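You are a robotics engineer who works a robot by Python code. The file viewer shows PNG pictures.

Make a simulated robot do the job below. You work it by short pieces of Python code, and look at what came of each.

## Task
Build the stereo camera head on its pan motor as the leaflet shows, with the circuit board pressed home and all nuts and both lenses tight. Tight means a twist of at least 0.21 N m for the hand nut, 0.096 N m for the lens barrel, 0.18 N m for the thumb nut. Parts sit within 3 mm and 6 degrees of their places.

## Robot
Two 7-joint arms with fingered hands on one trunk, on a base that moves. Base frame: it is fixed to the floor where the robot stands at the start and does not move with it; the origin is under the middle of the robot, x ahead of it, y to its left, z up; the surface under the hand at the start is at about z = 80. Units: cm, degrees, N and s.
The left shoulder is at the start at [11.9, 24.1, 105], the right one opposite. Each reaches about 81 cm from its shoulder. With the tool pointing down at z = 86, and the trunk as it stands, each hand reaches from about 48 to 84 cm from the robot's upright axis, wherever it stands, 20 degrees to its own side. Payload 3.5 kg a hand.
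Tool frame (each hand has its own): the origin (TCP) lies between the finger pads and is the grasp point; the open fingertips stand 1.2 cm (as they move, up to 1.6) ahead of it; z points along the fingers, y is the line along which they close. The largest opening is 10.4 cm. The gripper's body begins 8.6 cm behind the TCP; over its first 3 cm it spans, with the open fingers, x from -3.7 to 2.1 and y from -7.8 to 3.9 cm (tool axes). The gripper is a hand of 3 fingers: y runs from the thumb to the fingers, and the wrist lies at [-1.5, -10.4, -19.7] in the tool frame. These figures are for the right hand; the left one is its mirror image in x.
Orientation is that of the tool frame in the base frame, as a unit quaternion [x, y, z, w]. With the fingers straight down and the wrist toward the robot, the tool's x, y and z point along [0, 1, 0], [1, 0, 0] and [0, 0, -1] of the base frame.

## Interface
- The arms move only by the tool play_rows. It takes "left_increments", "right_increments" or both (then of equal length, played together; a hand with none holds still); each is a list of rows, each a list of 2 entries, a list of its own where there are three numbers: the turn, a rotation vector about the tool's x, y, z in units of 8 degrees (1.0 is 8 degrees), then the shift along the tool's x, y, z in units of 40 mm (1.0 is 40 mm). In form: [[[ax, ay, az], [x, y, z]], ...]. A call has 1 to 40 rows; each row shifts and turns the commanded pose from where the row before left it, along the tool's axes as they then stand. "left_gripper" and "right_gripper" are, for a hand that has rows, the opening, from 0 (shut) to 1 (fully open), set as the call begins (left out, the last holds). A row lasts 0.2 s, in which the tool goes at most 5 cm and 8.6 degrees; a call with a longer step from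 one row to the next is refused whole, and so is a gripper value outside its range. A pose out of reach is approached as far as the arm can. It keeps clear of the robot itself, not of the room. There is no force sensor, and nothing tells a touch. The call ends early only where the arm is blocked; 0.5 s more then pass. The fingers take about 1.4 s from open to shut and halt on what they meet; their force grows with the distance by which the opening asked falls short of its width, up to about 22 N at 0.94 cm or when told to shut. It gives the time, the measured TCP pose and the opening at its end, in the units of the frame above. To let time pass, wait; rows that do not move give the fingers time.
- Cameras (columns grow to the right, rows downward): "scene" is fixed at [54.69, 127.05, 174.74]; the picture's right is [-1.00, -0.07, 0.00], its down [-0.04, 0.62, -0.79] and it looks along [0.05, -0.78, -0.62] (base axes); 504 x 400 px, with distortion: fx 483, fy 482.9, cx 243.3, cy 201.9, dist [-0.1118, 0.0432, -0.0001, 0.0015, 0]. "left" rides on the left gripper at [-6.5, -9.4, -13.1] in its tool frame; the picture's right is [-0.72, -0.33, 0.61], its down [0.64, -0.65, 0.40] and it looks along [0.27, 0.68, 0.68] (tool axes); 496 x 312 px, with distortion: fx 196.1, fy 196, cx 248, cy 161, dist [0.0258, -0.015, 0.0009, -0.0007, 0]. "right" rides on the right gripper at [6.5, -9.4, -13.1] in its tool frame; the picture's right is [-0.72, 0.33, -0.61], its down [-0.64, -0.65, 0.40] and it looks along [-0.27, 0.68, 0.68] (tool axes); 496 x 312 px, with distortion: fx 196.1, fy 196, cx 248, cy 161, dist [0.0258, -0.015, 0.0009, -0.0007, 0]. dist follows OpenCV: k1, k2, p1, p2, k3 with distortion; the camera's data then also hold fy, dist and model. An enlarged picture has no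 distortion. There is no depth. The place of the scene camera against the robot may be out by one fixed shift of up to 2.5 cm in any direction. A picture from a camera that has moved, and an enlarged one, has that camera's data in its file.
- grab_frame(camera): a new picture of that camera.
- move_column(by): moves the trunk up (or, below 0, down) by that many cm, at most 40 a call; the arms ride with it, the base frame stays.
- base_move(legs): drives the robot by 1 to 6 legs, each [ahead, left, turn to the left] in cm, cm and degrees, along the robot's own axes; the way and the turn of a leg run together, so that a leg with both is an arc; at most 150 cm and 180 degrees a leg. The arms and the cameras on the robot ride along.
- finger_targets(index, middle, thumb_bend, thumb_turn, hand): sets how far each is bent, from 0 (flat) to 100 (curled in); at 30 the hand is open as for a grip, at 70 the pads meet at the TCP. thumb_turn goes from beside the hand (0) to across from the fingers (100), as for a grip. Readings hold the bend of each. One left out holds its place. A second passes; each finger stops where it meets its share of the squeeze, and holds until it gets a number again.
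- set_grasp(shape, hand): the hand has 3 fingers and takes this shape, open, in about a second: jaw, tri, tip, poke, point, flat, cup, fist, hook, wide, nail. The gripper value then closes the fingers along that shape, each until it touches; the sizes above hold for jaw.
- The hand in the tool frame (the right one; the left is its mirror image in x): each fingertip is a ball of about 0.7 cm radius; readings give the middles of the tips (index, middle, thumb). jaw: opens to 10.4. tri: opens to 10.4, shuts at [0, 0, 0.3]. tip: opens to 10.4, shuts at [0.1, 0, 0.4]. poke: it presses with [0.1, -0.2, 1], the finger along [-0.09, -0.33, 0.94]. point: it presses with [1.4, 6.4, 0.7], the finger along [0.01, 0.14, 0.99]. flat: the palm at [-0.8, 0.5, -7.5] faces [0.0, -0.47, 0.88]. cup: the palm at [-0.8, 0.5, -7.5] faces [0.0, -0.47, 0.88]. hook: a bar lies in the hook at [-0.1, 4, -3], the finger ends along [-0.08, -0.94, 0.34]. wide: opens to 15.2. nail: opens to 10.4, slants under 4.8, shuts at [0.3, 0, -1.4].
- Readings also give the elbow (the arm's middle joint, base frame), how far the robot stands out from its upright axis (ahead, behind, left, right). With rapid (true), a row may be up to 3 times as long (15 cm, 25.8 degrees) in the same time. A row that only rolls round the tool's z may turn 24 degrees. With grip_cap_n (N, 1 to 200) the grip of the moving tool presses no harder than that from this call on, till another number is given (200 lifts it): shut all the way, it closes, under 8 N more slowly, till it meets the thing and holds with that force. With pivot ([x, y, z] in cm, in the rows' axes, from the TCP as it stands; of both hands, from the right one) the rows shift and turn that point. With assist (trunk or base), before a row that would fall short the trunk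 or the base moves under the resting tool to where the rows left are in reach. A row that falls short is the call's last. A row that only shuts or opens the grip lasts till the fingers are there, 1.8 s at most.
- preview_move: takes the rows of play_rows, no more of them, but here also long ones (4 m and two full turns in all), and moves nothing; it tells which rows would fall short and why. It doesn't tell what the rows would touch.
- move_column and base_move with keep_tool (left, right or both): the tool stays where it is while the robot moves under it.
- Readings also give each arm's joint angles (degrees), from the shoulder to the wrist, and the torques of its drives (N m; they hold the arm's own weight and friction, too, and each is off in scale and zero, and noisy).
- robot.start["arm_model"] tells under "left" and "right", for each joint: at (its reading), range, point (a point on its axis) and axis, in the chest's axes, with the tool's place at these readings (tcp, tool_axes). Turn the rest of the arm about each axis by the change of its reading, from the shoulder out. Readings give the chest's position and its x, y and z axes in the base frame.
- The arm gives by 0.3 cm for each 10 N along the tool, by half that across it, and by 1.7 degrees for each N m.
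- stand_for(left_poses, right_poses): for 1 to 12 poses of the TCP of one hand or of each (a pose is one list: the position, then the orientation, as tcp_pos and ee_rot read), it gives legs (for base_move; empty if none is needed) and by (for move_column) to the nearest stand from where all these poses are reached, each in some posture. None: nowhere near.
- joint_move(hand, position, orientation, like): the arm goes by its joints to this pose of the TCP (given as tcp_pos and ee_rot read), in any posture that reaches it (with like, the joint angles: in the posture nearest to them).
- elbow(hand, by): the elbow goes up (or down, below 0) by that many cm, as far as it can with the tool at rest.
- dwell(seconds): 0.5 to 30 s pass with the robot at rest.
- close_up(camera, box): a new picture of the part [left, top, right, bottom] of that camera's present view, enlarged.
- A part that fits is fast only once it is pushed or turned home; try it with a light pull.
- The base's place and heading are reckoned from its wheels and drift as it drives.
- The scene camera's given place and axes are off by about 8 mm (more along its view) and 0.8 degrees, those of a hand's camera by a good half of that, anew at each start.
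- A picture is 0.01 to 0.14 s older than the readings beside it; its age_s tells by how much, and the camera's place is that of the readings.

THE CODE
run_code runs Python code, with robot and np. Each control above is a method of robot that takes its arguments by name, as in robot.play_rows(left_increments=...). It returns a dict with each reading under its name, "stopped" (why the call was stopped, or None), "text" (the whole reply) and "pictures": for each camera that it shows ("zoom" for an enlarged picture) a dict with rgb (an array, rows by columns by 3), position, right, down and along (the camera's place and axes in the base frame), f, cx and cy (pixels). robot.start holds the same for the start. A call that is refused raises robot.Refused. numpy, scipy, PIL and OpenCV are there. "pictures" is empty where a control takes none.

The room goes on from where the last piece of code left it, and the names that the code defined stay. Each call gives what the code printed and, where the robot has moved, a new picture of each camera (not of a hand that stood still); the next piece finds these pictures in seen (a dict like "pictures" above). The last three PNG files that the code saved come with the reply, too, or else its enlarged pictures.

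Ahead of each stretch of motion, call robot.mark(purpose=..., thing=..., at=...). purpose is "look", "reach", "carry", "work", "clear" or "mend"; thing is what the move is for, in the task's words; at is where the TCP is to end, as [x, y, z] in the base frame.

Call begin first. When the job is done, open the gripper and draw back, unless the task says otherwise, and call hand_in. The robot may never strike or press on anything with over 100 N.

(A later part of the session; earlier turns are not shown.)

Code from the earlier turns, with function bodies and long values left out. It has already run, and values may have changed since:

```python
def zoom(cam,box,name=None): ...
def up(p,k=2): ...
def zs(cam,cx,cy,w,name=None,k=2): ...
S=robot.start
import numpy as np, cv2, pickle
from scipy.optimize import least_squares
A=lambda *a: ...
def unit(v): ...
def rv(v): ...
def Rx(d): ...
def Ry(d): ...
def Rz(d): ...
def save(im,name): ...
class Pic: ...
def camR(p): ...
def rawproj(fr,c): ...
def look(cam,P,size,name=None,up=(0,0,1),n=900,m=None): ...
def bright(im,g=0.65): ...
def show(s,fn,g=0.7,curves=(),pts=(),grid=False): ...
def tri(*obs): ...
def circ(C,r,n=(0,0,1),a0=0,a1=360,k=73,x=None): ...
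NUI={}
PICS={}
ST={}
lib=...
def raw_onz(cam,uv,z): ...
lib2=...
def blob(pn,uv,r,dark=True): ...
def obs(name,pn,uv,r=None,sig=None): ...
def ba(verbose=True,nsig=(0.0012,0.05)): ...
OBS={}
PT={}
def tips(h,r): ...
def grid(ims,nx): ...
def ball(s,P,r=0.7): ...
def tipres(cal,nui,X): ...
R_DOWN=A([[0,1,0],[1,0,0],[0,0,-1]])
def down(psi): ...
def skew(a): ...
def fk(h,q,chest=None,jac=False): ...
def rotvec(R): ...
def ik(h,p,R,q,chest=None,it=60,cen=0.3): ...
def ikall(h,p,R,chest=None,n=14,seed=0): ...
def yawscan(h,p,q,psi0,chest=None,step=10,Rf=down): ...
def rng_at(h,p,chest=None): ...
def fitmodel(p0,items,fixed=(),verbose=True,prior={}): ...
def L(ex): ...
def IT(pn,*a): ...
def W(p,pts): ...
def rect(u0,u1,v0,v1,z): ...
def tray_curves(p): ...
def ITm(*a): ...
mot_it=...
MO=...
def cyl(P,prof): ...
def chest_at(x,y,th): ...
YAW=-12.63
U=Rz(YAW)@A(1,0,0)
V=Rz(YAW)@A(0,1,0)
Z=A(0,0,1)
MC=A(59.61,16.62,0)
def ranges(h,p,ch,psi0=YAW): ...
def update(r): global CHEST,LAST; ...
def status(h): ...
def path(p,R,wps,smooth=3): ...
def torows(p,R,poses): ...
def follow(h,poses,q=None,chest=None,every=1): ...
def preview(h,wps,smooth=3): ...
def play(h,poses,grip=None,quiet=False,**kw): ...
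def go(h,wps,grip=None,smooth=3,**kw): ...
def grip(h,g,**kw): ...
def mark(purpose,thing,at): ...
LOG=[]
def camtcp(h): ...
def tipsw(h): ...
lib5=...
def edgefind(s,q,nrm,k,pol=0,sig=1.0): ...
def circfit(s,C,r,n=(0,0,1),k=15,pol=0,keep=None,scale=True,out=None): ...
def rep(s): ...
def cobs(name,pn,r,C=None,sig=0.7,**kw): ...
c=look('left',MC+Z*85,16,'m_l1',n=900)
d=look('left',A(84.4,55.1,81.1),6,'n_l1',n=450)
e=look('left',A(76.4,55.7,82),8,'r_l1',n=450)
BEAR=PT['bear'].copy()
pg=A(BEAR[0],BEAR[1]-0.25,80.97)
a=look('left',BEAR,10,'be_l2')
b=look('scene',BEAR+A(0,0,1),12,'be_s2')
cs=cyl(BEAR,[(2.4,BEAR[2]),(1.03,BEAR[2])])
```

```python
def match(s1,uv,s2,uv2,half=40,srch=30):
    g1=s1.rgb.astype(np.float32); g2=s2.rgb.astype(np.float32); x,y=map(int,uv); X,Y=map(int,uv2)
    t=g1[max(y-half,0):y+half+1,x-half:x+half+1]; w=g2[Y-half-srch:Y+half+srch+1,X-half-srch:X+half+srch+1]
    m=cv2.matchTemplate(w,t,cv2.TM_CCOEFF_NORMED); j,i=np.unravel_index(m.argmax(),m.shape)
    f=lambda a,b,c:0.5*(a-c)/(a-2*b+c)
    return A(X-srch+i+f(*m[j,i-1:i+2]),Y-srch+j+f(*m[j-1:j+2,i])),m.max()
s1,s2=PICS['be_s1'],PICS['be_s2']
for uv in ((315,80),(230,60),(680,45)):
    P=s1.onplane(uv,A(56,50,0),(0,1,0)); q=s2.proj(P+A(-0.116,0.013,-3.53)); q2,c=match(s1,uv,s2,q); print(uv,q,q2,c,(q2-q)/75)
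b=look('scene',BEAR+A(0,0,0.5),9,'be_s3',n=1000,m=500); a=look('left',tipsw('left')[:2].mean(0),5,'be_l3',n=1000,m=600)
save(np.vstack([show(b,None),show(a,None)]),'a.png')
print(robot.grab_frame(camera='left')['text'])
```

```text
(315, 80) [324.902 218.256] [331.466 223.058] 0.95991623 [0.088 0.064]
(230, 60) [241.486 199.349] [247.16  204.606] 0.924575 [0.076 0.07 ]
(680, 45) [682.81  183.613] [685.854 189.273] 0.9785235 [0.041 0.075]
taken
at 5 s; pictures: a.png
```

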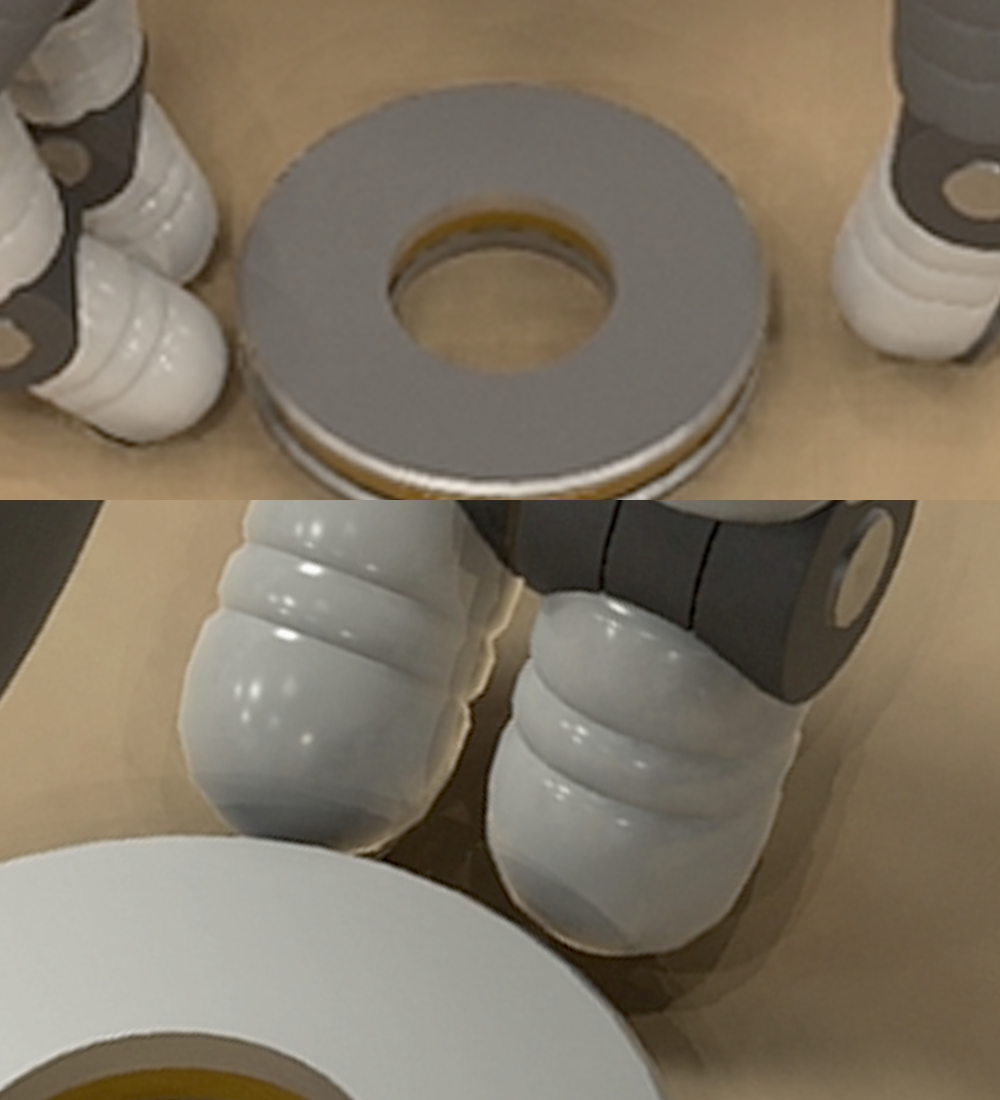

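```python
p=ST['left']['p']+A(0,0,0.22)
play('left',[(p,down(0))]*3,grip=0.0,grip_cap_n=10)
a=look('left',BEAR,10,'be_l4'); b=look('scene',BEAR+A(0,0,1),12,'be_s4')
show(a,'a.png',curves=cs+[ball(a,t) for t in tipsw('left')]); show(b,'b.png',curves=cs+[ball(b,t) for t in tipsw('left')]); print(camtcp('left'))
for l in LOG: print(l[1],l[4]-l[2],fk('left',l[6])[0]-l[2])
```

```text
left t=6.1 stop=None cmd=[56.265 48.618 81.19 ] meas-cmd=[0.005 0.072 0.18 ] rot=[0. 0. 0.] gap=3.89 bend=[56.0, 57.0, 54.0, 100.0]
   tips=[[-0.59, 2.6, 0.4], [1.1, 2.55, 0.46], [-0.07, -3.1, 0.21]] q=[-19.7 108.1  14.2  96.3  89.7 -30.4  20.8] tq=[ 8.27  8.5   5.07 -1.09 -0.21  0.54 -0.14]
(array([ -6.438,  -9.365, -13.2  ]), array([-0.03 , -0.005, -0.049]))
2.9 [ 0.079 -0.125  0.03 ] [-0.073 -0.139  0.059]
4.2 [-0.055  0.072  0.25 ] [-0.079 -0.044  0.113]
4.9 [-0.045  0.092  0.27 ] [-0.009  0.01   0.193]
6.1 [0.005 0.072 0.18 ] [-0.017 -0.015  0.047]
at 6 s; pictures: scene, left, a.png, b.png
```

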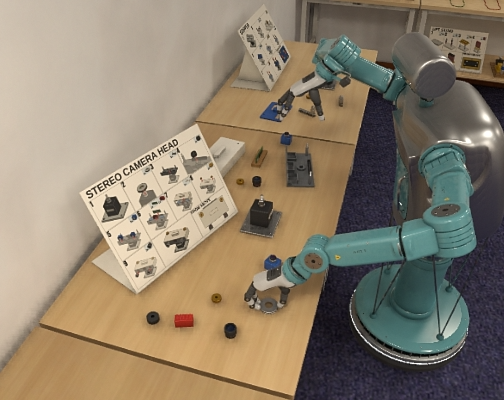

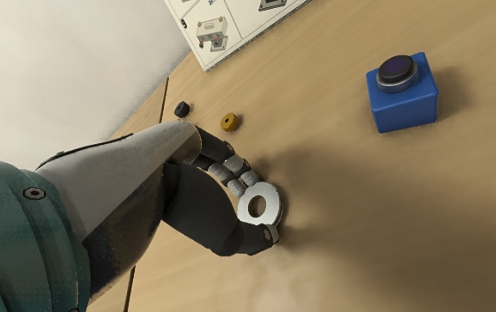

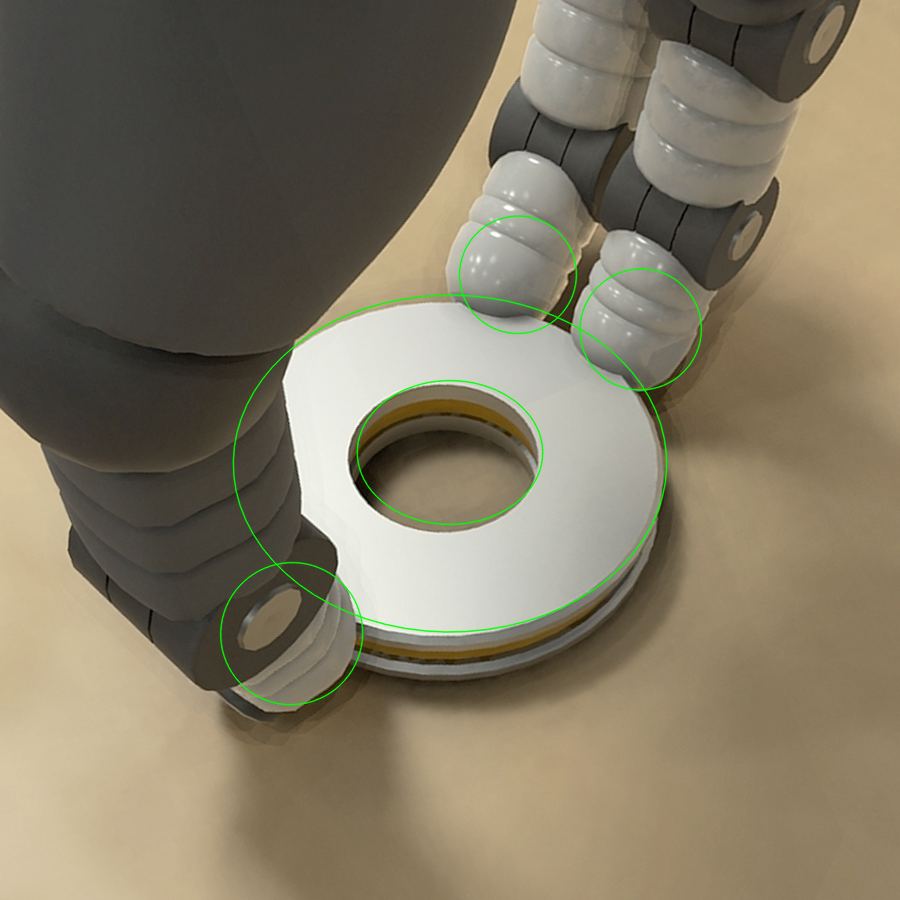

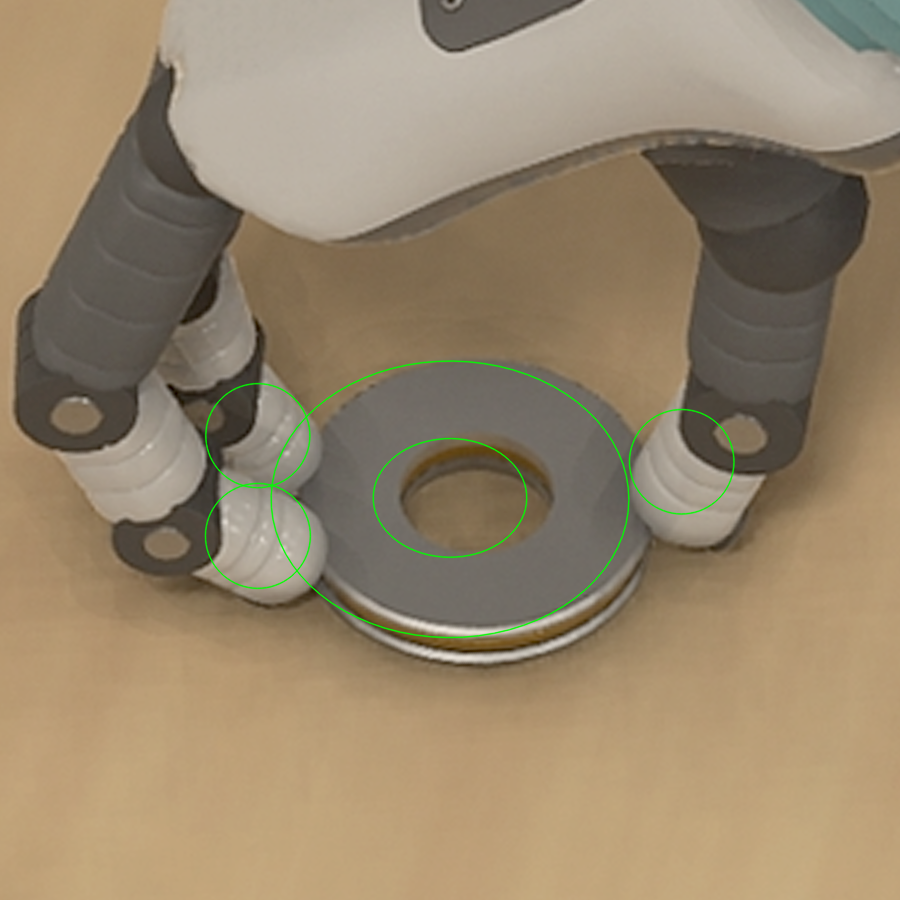

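```python
def refit():
    global MO,MC,U,V,YAW
    MO=fitmodel(MO,mot_it,fixed=('z',),verbose=False); MC=A(MO['x'],MO['y'],0); YAW=MO['yaw']; U=Rz(YAW)@A(1,0,0); V=Rz(YAW)@A(0,1,0); print({k:round(v,3) for k,v in MO.items()})
refit()
inh=A(0.2,-0.35,0); Rp=down(-30)
ph=MC+Z*92.6-Rp@inh
p=ST['left']['p']
wps=[(p+A(0,0,2.0),None,0.8),(p+A(0,-4,9),down(-4),3),(ph+A(0,5,2.2),Rp,4),(ph,Rp,2)]
preview('left',wps)
mark('carry','bearing',MC+Z*88.1-Rp@inh)
go('left',wps); print(camtcp('left'), fk('left',ST['left']['q'])[0]-ST['left']['p'])
Pv=MC+Z*90
a=look('left',Pv,9,'pb_l0'); b=look('scene',Pv,9,'pb_s0'); c=look('right',Pv,9,'pb_r0')
RC=ST['left']['p']+Rp@A(0.2,-0.35,0.68)
cs=cyl(RC,[(2.4,RC[2]),(1.04,RC[2])])+cyl(MC,[(.32,MO['zs']),(1.0,MO['z0'])])
for s,f in zip((a,b,c),('a.png','b.png','c.png')): show(s,f,curves=cs)
```

```text
{'x': np.float64(59.534), 'y': np.float64(16.652), 'z': 0, 'yaw': np.float64(-12.526), 'zs': np.float64(90.505), 'a': np.float64(0.58), 'b': np.float64(0.791), 'z1': np.float64(88.597), 'z0': np.float64(87.371), 'zm': np.float64(86.663), 'su': np.float64(3.912), 'sv': np.float64(4.929), 'zh': np.float64(80.9)}
  own IK: worst err 0.00, least margin 10, end q [-41. 137.  59. 104.  93. -45.  31.]
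18 rows: every row is in reach
left fingertips at the last pose, as now bent (base frame): [[61.7, 14.5, 92.2], [62.5, 16.0, 92.2], [57.1, 17.8, 92.3]]
left t=10.2 stop=None cmd=[59.737 16.304 92.6  ] meas-cmd=[-0.127 -0.084  0.02 ] rot=[0.099 0.057 0.158] gap=0.0 bend=[70.0, 72.0, 70.0, 100.0]
   tips=[[-0.71, 0.34, 0.34], [1.11, 0.22, 0.23], [0.11, -0.42, 0.19]] q=[-32.8 141.1  48.4 104.2  99.2 -38.   30.5] tq=[12.31  1.33  4.7  -2.4  -0.3   0.67 -0.16]
(array([ -6.621,  -9.361, -13.13 ]), array([ 0.025,  0.227, -0.106])) [-0.017 -0.106  0.042]
at 10 s; pictures: scene, left, a.png, b.png, c.png
```

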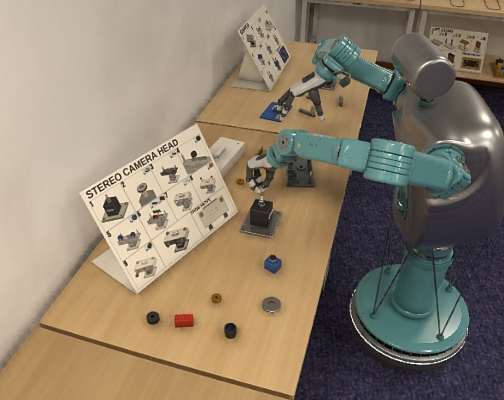

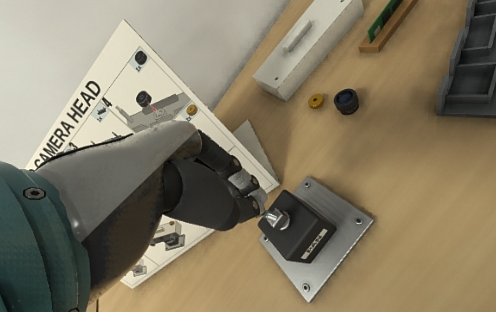

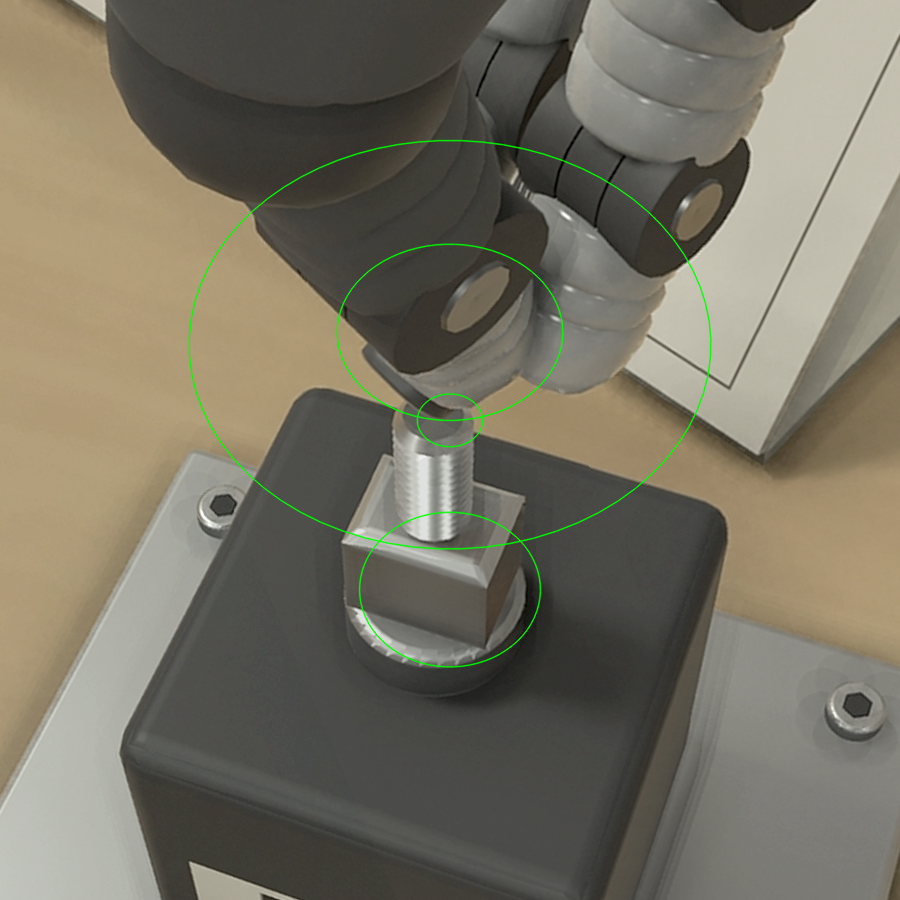

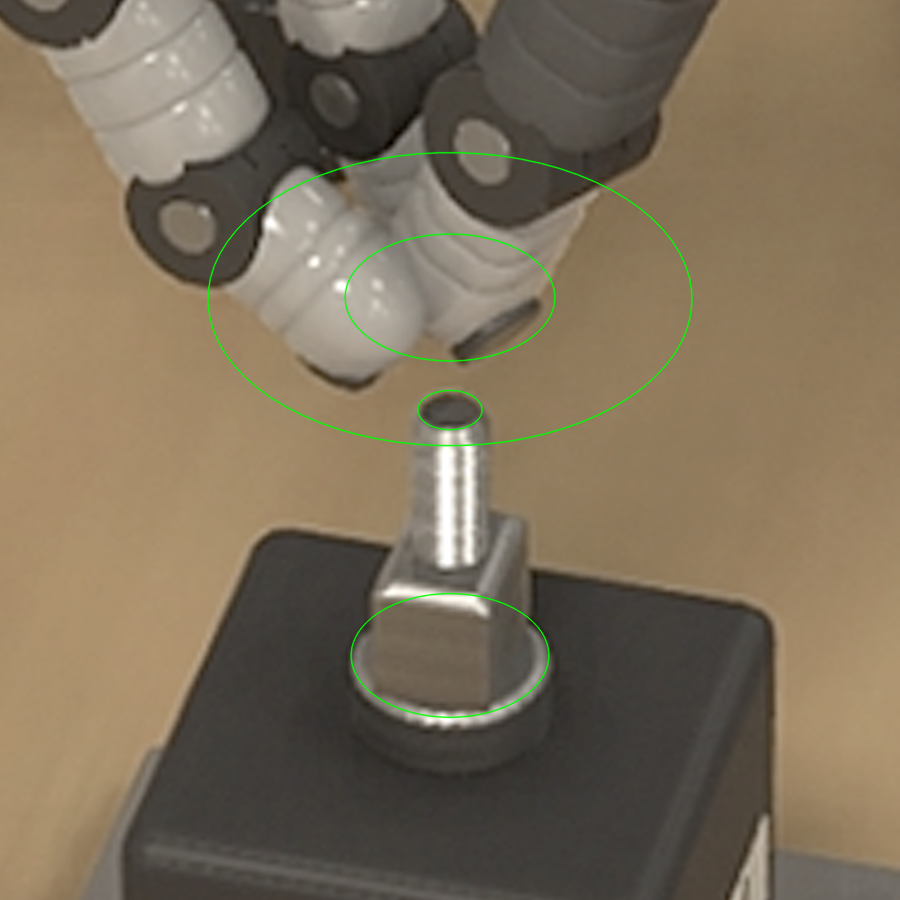

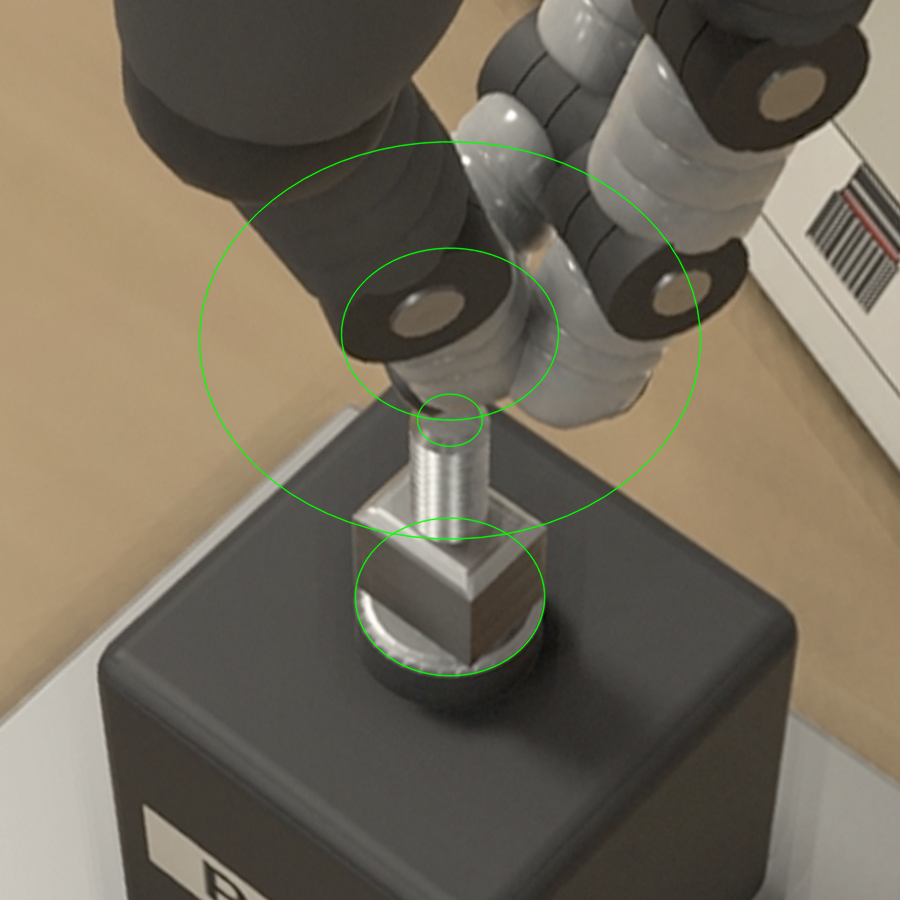

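```python
MOUNT={h:(A(-6.5 if h=='left' else 6.5,-9.4,-13.1),None) for h in ST}
Ml=R_DOWN.T@camR(S['pictures']['left']); Mr=R_DOWN.T@camR(S['pictures']['right']); F=np.diag([-1.,1,1]); Mr2=F@Mr@F
Ml=Ml@rv(rotvec(Ml.T@Mr2)/2); MOUNT['left']=(MOUNT['left'][0],Ml); MOUNT['right']=(MOUNT['right'][0],F@Ml@F)
def fused(h,fr=None):
    fr=fr or robot.grab_frame(camera=h)['pictures'][h]; s=ST[h]; pf,Rf=fk(h,s['q']); Rc=camR(fr)@MOUNT[h][1].T; pc=fr['position']-Rf@MOUNT[h][0]
    R=Rf@rv(0.3*rotvec(Rf.T@Rc)+0.3*rotvec(Rf.T@s['Rm'])); return 0.45*pf+0.275*pc+0.275*s['pm'],R
lib=lib.replace("    p,R=s.pose(); d=np.array(P,float)-p;","""    if cam!='scene':
        s.tp,s.tR=fused(cam,fr); s.p0=s.tp+s.tR@MOUNT[cam][0]; s.R0=s.tR@MOUNT[cam][1]
        key=(cam,)+tuple(np.round(ST[cam]['p'],2))+tuple(np.round(ST[cam]['R'].ravel(),3))+tuple(np.round(fr['position'],2))
        if key not in GRP: GRP[key]=('%s%d'%(cam[0],len(GRP)),s.p0,s.R0,s.tp,s.tR)
        s.grp,s.p0,s.R0,s.tp,s.tR=GRP[key]; s.epoch=EPOCH
    p,R=s.pose(); d=np.array(P,float)-p;""")
GRP={}; EPOCH=0
_PicOld=Pic; exec(lib)
lib2=lib2.replace("r+=[nui[g][:3]/nsig[0],nui[g][3:]/nsig[1]]","r+=[nui[g][:3]/nsig[0],nui[g][3:]/(nsig[1] if isinstance(g,str) else 0.08)]").replace("nsig=(0.0012,0.05)","nsig=(0.0012,0.045)"); exec(lib2)
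ST['left']['p']+=A(-0.04,-0.11,0.04)
def status(h):
    s=ST[h]; pf,Rf=fused(h); print(f"{h} t={LAST.get('time')} stop={LAST.get('stopped')} cmd={s['p']} real-cmd={pf-s['p']} rot={np.degrees(rotvec(Rf@s['R'].T))} gap={s['gap']} bend={s['bend']}\n   tips={s['tips'].tolist()} q={s['q']} tq={s['tq']}")
status('left')
a=look('left',MC+Z*82,19,'m_l2'); b=look('left',A(66,-6,81.5),20,'q_l2'); c=look('scene',A(55.3,48.7,80.5),7,'be_s5',n=500)
show(a,'a.png',pts=[PT[k] for k in ('sFL','sFR','sBR','sBL','lab1','lab2','lab3','lab4','leaf1')]); show(b,'b.png',pts=[PT[k] for k in ('tnR','lensR','bh1','bh2')]); show(c,'c.png')
```

```text
left t=10.2 stop=None cmd=[59.697 16.194 92.64 ] real-cmd=[-0.008  0.019 -0.004] rot=[ 0.19  -0.034  0.076] gap=0.0 bend=[70.0, 72.0, 70.0, 100.0]
   tips=[[-0.71, 0.34, 0.34], [1.11, 0.22, 0.23], [0.11, -0.42, 0.19]] q=[-32.8 141.1  48.4 104.2  99.2 -38.   30.5] tq=[12.31  1.33  4.7  -2.4  -0.3   0.67 -0.16]
at 10 s; pictures: a.png, b.png, c.png
```

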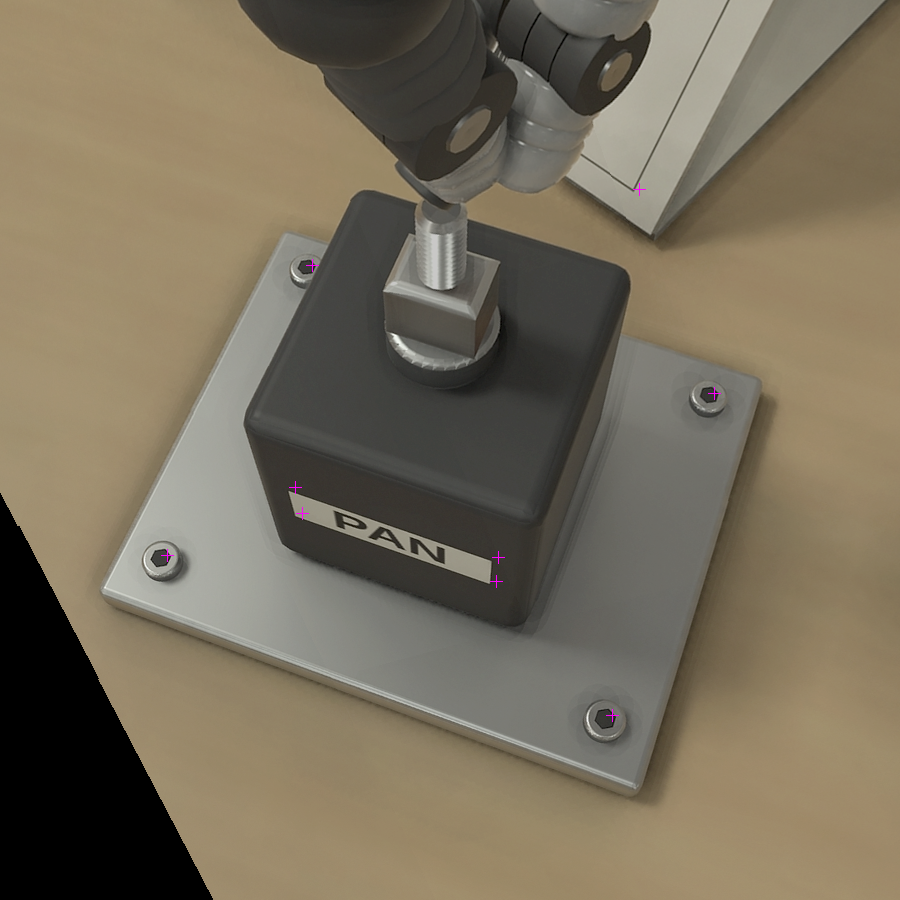

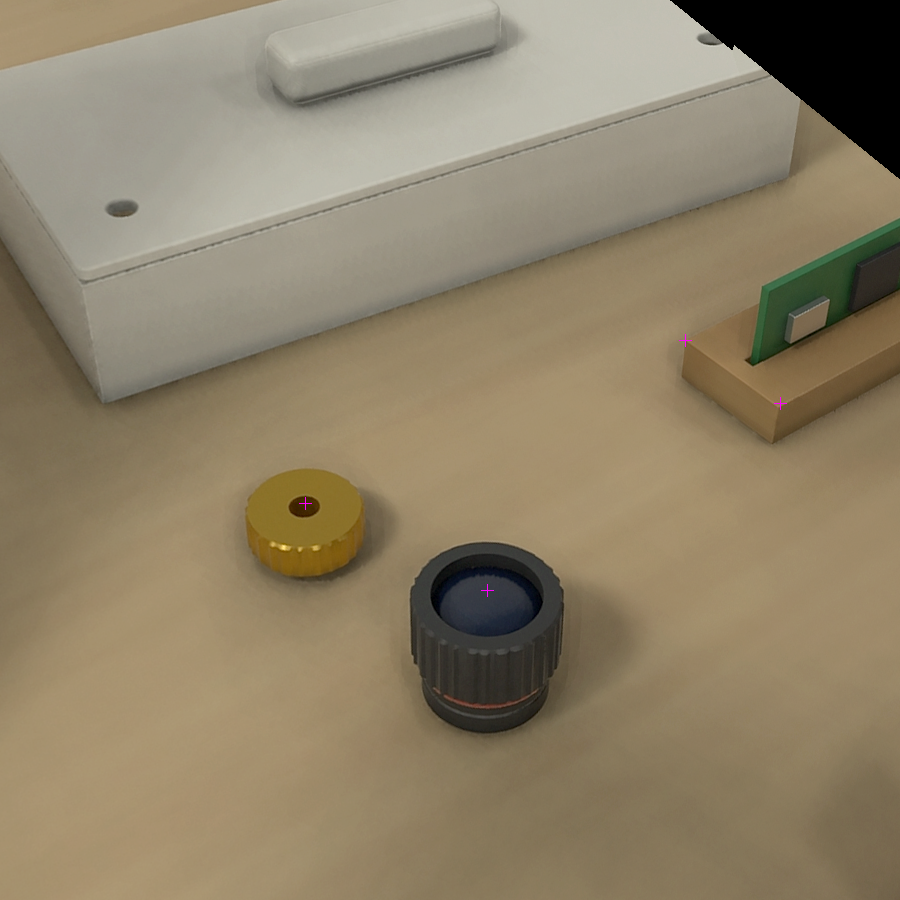

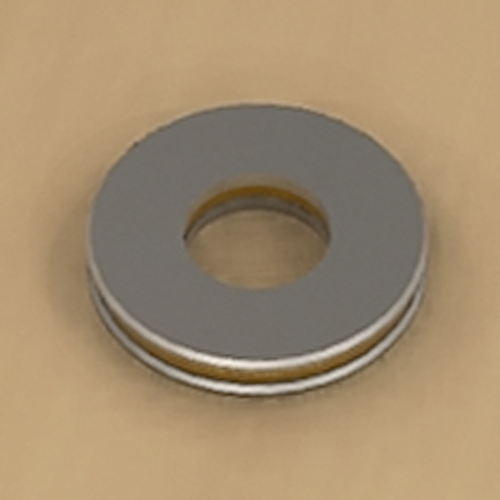

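```python
obs('sFL','m_l2',(160,557),10); obs('sFR','m_l2',(605,718),10); obs('sBR','m_l2',(709,395),9); obs('sBL','m_l2',(306,267),8,sig=1.5)
obs('lab1','m_l2',(288,491)); obs('lab2','m_l2',(296,517)); obs('lab3','m_l2',(492,560)); obs('lab4','m_l2',(490,584)); obs('leaf1','m_l2',(633,191))
obs('tnR','q_l2',(304,507),14); cobs('lensR','q_l2',1.1,k=8,pol=1); obs('bh1','q_l2',(685,342),sig=2); obs('bh2','q_l2',(780,407),sig=2)
obs('cvA','q_l2',(122,208),sig=1); obs('cvA','q_r0',(530,24),sig=1)
ba(verbose=True); print({str(k)[:22]:v[3:] for k,v in NUI.items()}); refit()
B2=PICS['be_s5'].onz((257.5,231),PT['bear'][2]); print(B2)
```

```text
lensR q_l2 [486.6 593.7] r=1.106 mad=0.07 inl=1.00 shift=[-0.5  3.3]
cost 52.5 dof 117
scene [-0.443 -0.968 -0.201] [-0.378 -0.978 -1.023] +- [0.074 0.106 0.104] [0.254 0.17  0.322]
left [ 0.049 -0.09  -0.246] [-0.165 -0.342 -0.684] +- [0.109 0.109 0.084] [0.062 0.056 0.076]
right [ 0.127 -0.042 -0.283] [0.687 0.191 0.494] +- [0.161 0.151 0.118] [0.075 0.082 0.099]
sFL [56.766 22.395 80.971] [0.075 0.06  0.093] {}
sFR [54.608 12.796 80.981] [0.071 0.061 0.093] {}
sBL [64.392 20.675 80.969] [0.088 0.064 0.095] {}
sBR [62.225 11.089 80.974] [0.084 0.066 0.095] {}
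stud [59.519 16.725 90.54 ] [0.069 0.059 0.077] {}
lab1 [57.179 19.321 84.506] [0.074 0.06  0.09 ] {}
lab2 [57.18  19.317 83.264] [0.075 0.061 0.094] {}
lab3 [56.306 15.395 84.504] [0.072 0.06  0.09 ] {}
lab4 [56.3   15.388 83.258] [0.074 0.061 0.095] {}
leaf1 [67.604 13.174 80.994] [0.093 0.072 0.102] {}
tnL [69.265 47.645 81.017] [0.116 0.08  0.102] {}
bear [56.26  48.893 80.616] [0.092 0.08  0.1  ] {}
lensL [64.592 57.927 82.524] [0.12  0.101 0.103] {}
camL [55.366 35.275 84.198] [0.08  0.068 0.102] {}
tnR [67.599 -2.957 81.021] [0.097 0.092 0.103] {}
lensR [62.027 -2.438 82.527] [0.088 0.09  0.102] {}
tpA [44.466 -3.616 85.481] [0.071 0.096 0.114] {}
tc1 [42.83  -2.457 80.315] [0.077 0.107 0.131] {}
tc2 [48.295 -3.288 81.686] [0.081 0.16  0.152] {}
bh1 [ 64.621 -13.222  80.939] [0.107 0.14  0.126] {}
bh2 [ 61.563 -12.665  80.943] [0.1   0.136 0.126] {}
hn [84.045 55.398 81.469] [0.16  0.103 0.114] {}
cvA [75.991 -5.564 83.798] [0.147 0.116 0.134] {}
{"('left', np.float64(28": array([-0.042,  0.025,  0.086]), "('right', np.float64(3": array([ 0.016,  0.017, -0.044]), "('left', np.float64(46": array([0.015, 0.004, 0.053]), 'l0': array([ 0.022, -0.029, -0.002])}
{'x': np.float64(59.506), 'y': np.float64(16.725), 'z': 0, 'yaw': np.float64(-12.553), 'zs': np.float64(90.555), 'a': np.float64(0.58), 'b': np.float64(0.79), 'z1': np.float64(88.648), 'z0': np.float64(87.425), 'zm': np.float64(86.718), 'su': np.float64(3.907), 'sv': np.float64(4.922), 'zh': np.float64(80.963)}
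[55.181 48.434 80.616]
at 10 s; pictures: none, as the robot has not moved
```

```python
pb=A(B2[0],B2[1]+0.3,84.5); p=ST['left']['p']
mark('mend','bearing',[pb[0],pb[1],81.0])
go('left',[(p+A(-0.5,4,1.5),None,3),(pb+A(0,-3,7),down(0),4),(pb,down(0),2.5)],grip=0.6)
r=robot.set_grasp(shape='nail',hand='left'); update(r); status('left')
grip('left',0.56)
a=look('left',ST['left']['p']-Z*1,12,'na_l0'); b=look('scene',ST['left']['p'],12,'na_s0')
cs=cyl(B2,[(2.4,B2[2]),(1.04,B2[2])])
show(a,'a.png',curves=cs+[ball(a,t) for t in tipsw('left')]); show(b,'b.png',curves=cs+[ball(b,t) for t in tipsw('left')])
```

```text
left t=13.6 stop=None cmd=[55.181 48.734 84.5  ] real-cmd=[0.079 0.112 0.032] rot=[-0.105 -0.18  -0.085] gap=6.07 bend=[46.0, 46.0, 48.0, 100.0]
   tips=[[-0.56, 3.78, 0.35], [1.13, 3.85, 0.45], [-0.03, -3.94, 0.3]] q=[-24.   97.5  33.   98.8  84.  -46.1  17.8] tq=[ 7.12  7.42  5.62 -0.03 -0.43  0.72 -0.05]
left t=14.5 stop=None cmd=[55.181 48.734 84.5  ] real-cmd=[0.13  0.112 0.121] rot=[-0.09  -0.272 -0.027] gap=10.08 bend=[31.0, 90.0, 30.0, 97.0]
   tips=[[0.08, 5.72, 0.28], [0.88, -0.4, -4.25], [0.0, -5.92, 0.17]] q=[-23.9  97.5  33.1  98.8  83.9 -46.1  17.9] tq=[ 7.81  7.84  5.84 -0.18 -0.27  0.63 -0.1 ]
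left t=16.0 stop=None cmd=[55.181 48.734 84.5  ] real-cmd=[0.13  0.112 0.121] rot=[-0.09  -0.269 -0.029] gap=5.87 bend=[53.0, 93.0, 38.0, 100.0]
   tips=[[0.0, 3.45, -0.68], [0.9, -0.44, -4.69], [-0.01, -3.78, -0.61]] q=[-23.9  97.5  33.1  98.8  83.9 -46.1  17.9] tq=[ 7.66  7.95  5.79 -0.21 -0.34  0.63 -0.1 ]
at 16 s; pictures: scene, left, a.png, b.png
```

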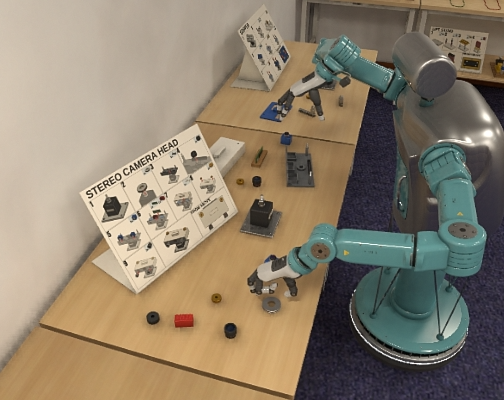

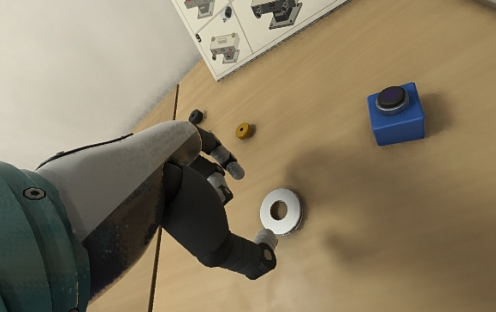

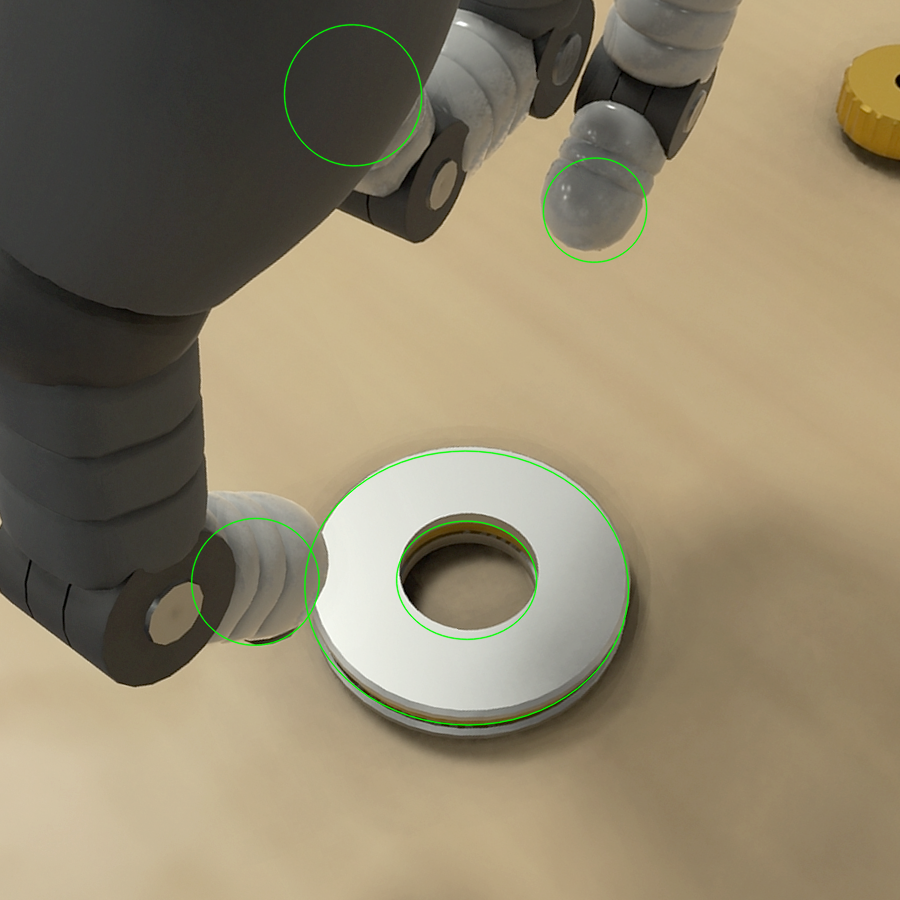

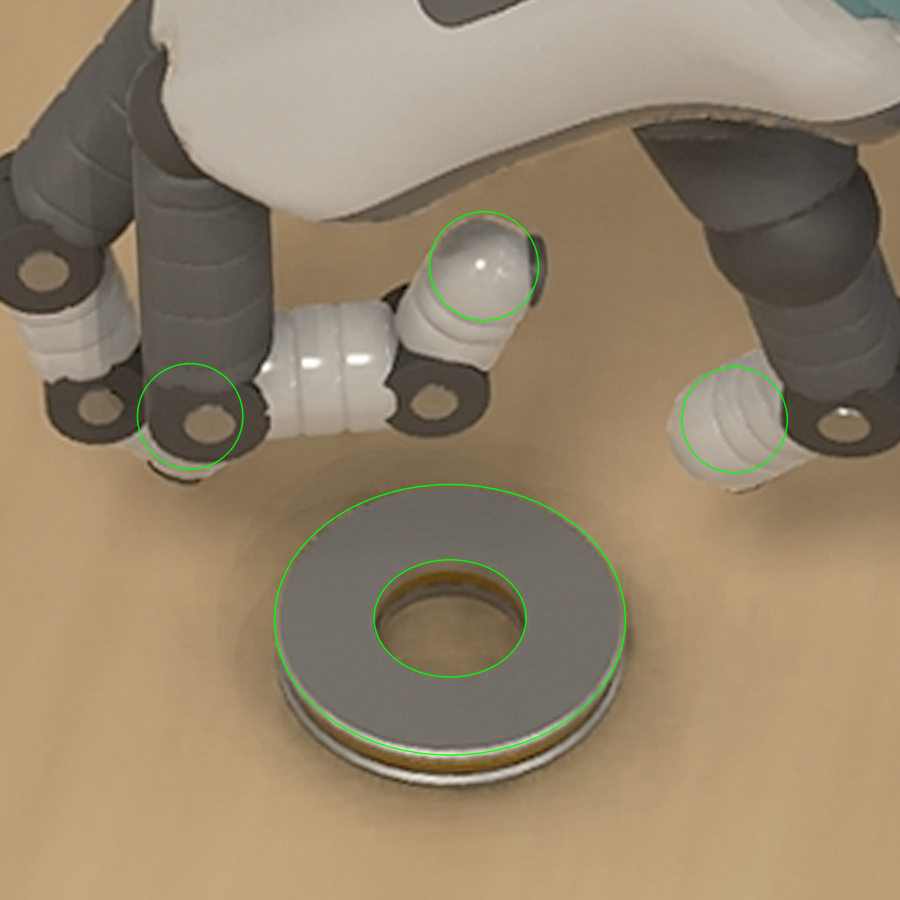

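```python
s,l=PICS['na_s0'],PICS['na_l0']; tp,tR=l.tp,l.tR
def intool(P,tp=tp,tR=tR): return tR.T@(P-tp)
for nm,us,ul in (('DIP',(435,402),(443,182)),('PIP',(209,423),(566,60)),('thumbIP',(843,425),(174,612)),('idxDIP',(100,406),(695,112))):
    # the two caps share y and z
    def f(x): return np.r_[s.proj(tp+tR@A(x[0],x[2],x[3]))-us,l.proj(tp+tR@A(x[1],x[2],x[3]))-ul]
    o=least_squares(f,[1.7,0.1,0,-2]); print(nm,'x+,x-,y,z',o.x,o.fun)
print('thumb',intool(tri((s,(727,428)),(l,(262,560)))[0]))
X,e=tri(('be_s3',(148,362)),('be_l3',(318,212))); print('middle ball on table',X,e)
X,e=tri(('be_s2',(727,496)),('be_l2',(265,680))); print('thumb ball on table',X,e)
X,e=tri(('be_s2',(450,497)),('be_l2',(457,436))); print('ring top',X,e)
uv=circfit(l,B2,1.04,k=15); print(rep(l)); print(tri((l,uv),('be_s5',(257.5,231))))
a=look('scene',tipsw('left')[2],4,n=500); b=look('left',tipsw('left')[2],4,n=500); c=look('right',tipsw('left')[2],10,n=500); save(np.hstack([show(x,None) for x in (a,b,c)]),'a.png')
```

```text
DIP x+,x-,y,z [ 2.013  0.098  0.068 -3.307] [-0. -0. -0.  0.]
PIP x+,x-,y,z [ 2.153  0.311  2.983 -3.034] [-0. -0. -0. -0.]
thumbIP x+,x-,y,z [ 1.235 -0.444 -5.263 -1.985] [ 0. -0.  0. -0.]
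idxDIP x+,x-,y,z [ 0.806 -0.853  4.457 -1.798] [ 0. -0.  0.  0.]
thumb [-0.001 -3.738 -0.524]
middle ball on table [59.438 49.885 80.729] [0.059 0.059]
thumb ball on table [52.674 48.665 80.528] [0.151 0.151]
ring top [56.325 48.885 80.686] [0.091 0.091]
r=1.029 mad=0.17 inl=0.99 shift=[ 2.3 -8.7]
(array([55.226, 48.473, 80.706]), array([0.052, 0.052]))
at 16 s; pictures: a.png
```

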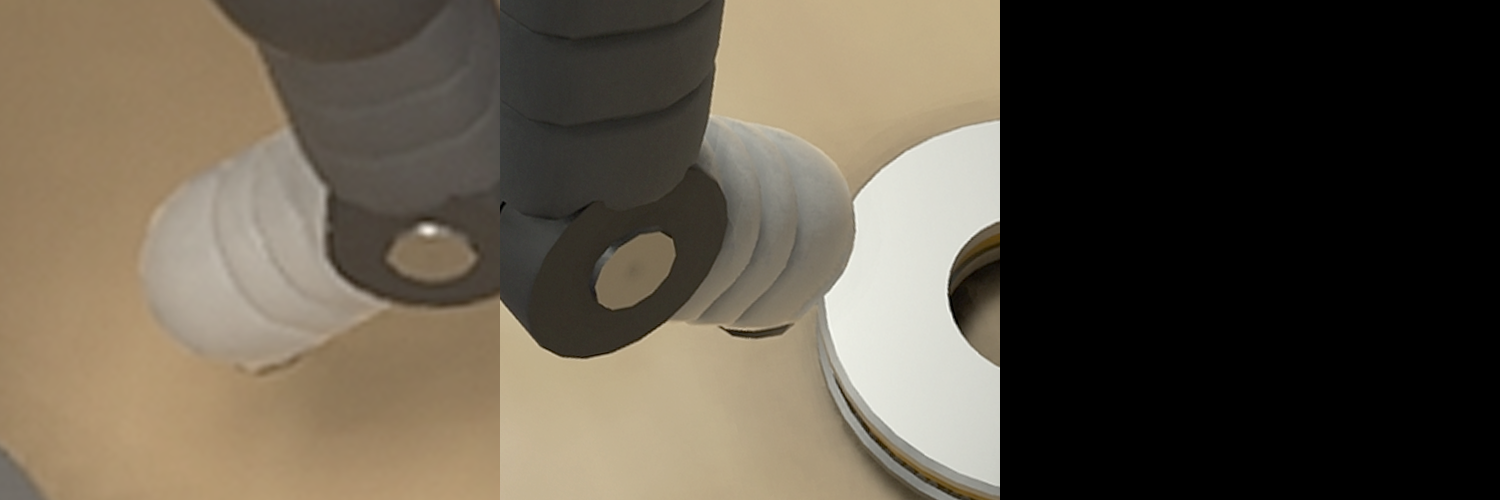

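```python
B2=A(55.21,48.46,80.66)
go('left',[(A(55.28,48.61,81.6),None,1.5),(A(55.28,48.61,80.25),None,0.6)],grip=0.52)
a=look('left',B2,10,'na_l1'); b=look('scene',B2,10,'na_s1')
def tipsw(h):
    p,R=fused(h); return p+ST[h]['tips']@R.T
T=tipsw('left'); print(T)
cs=cyl(B2,[(2.4,B2[2]),(1.04,B2[2])])
show(a,'a.png',curves=cs+[ball(a,t) for t in T]); show(b,'b.png',curves=cs+[ball(b,t) for t in T])
```

```text
left t=17.7 stop=None cmd=[55.28 48.61 80.25] real-cmd=[ 0.077  0.078 -0.03 ] rot=[-0.066 -0.207 -0.052] gap=5.36 bend=[55.0, 93.0, 38.0, 100.0]
   tips=[[0.0, 3.39, -1.04], [0.9, -0.44, -4.69], [0.01, -3.48, -1.01]] q=[-30.   99.9  29.7  97.9  81.5 -36.8  21.4] tq=[ 7.56  7.32  5.61 -0.46 -0.39  0.69 -0.07]
[[58.744 48.686 81.272]
 [54.901 49.594 84.908]
 [51.874 48.702 81.217]]
at 18 s; pictures: scene, left, a.png, b.png
```

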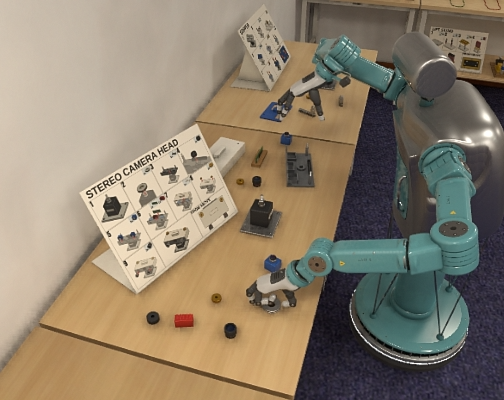

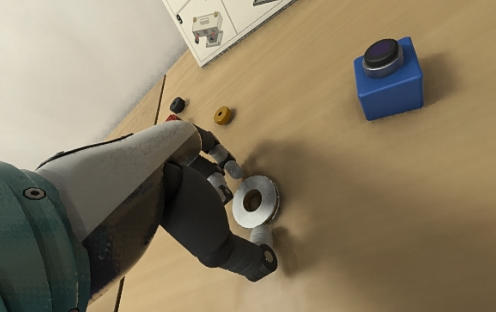

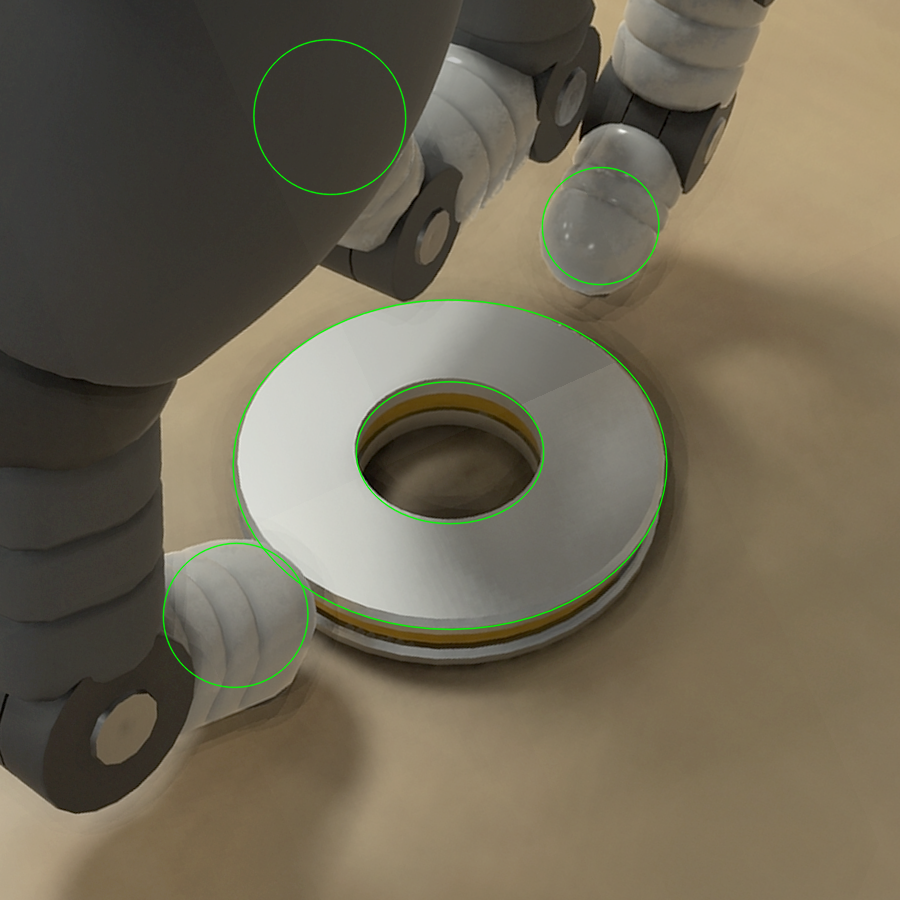

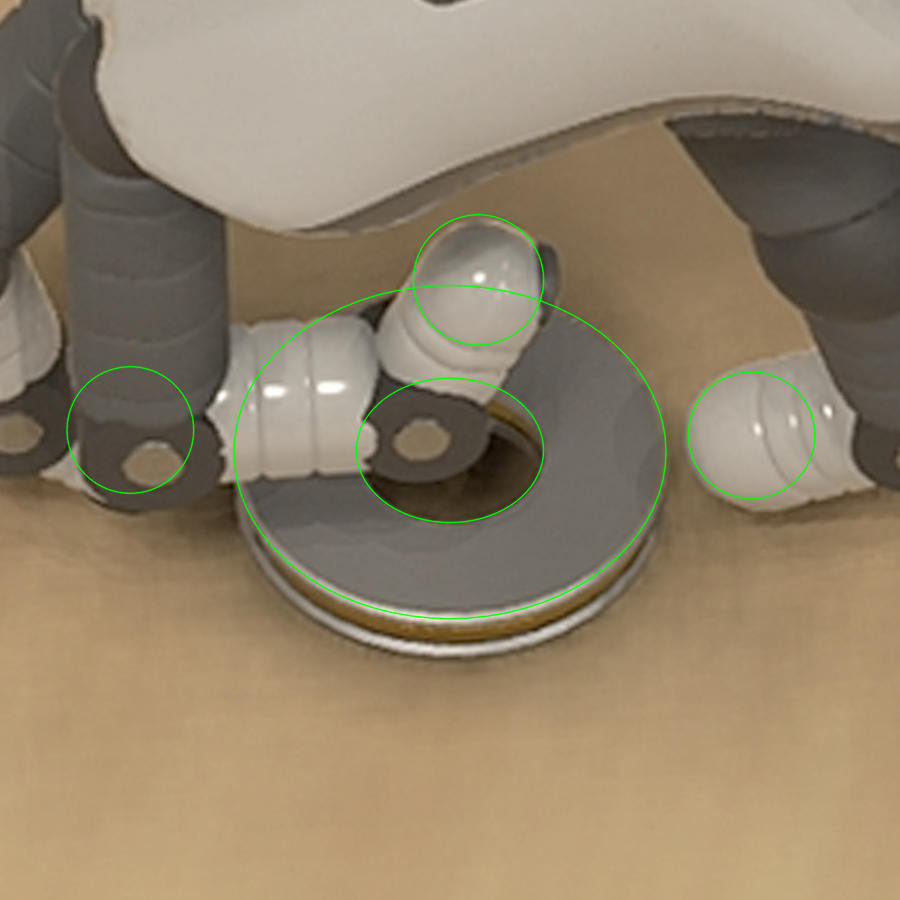

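```python
R=down(0)
play('left',[(A(55.22,48.61,z),R) for z in (79.95,79.75)],quiet=True)
play('left',[(A(55.22,48.61,z),R) for z in (79.6,79.47,79.47,79.47,79.47)],grip=0.0,grip_cap_n=5)
a=look('left',B2,10,'na_l2'); b=look('scene',B2,10,'na_s2'); T=tipsw('left'); print(T)
show(a,'a.png',curves=cs+[ball(a,t) for t in T]); show(b,'b.png',curves=cs+[ball(b,t) for t in T])
```

```text
left t=19.9 stop=None cmd=[55.22 48.61 79.47] real-cmd=[-0.054  0.16  -0.022] rot=[-0.107 -0.197 -0.045] gap=4.23 bend=[63.0, 97.0, 42.0, 100.0]
   tips=[[-0.13, 2.81, -1.5], [0.86, -0.36, -5.37], [-0.02, -2.93, -1.48]] q=[-30.5  99.5  29.5  97.9  81.1 -36.1  21.3] tq=[ 8.06  6.46  5.62 -0.16 -0.35  0.68 -0.08]
[[57.97  48.641 80.957]
 [54.788 49.641 84.814]
 [52.231 48.755 80.917]]
at 20 s; pictures: scene, left, a.png, b.png
```

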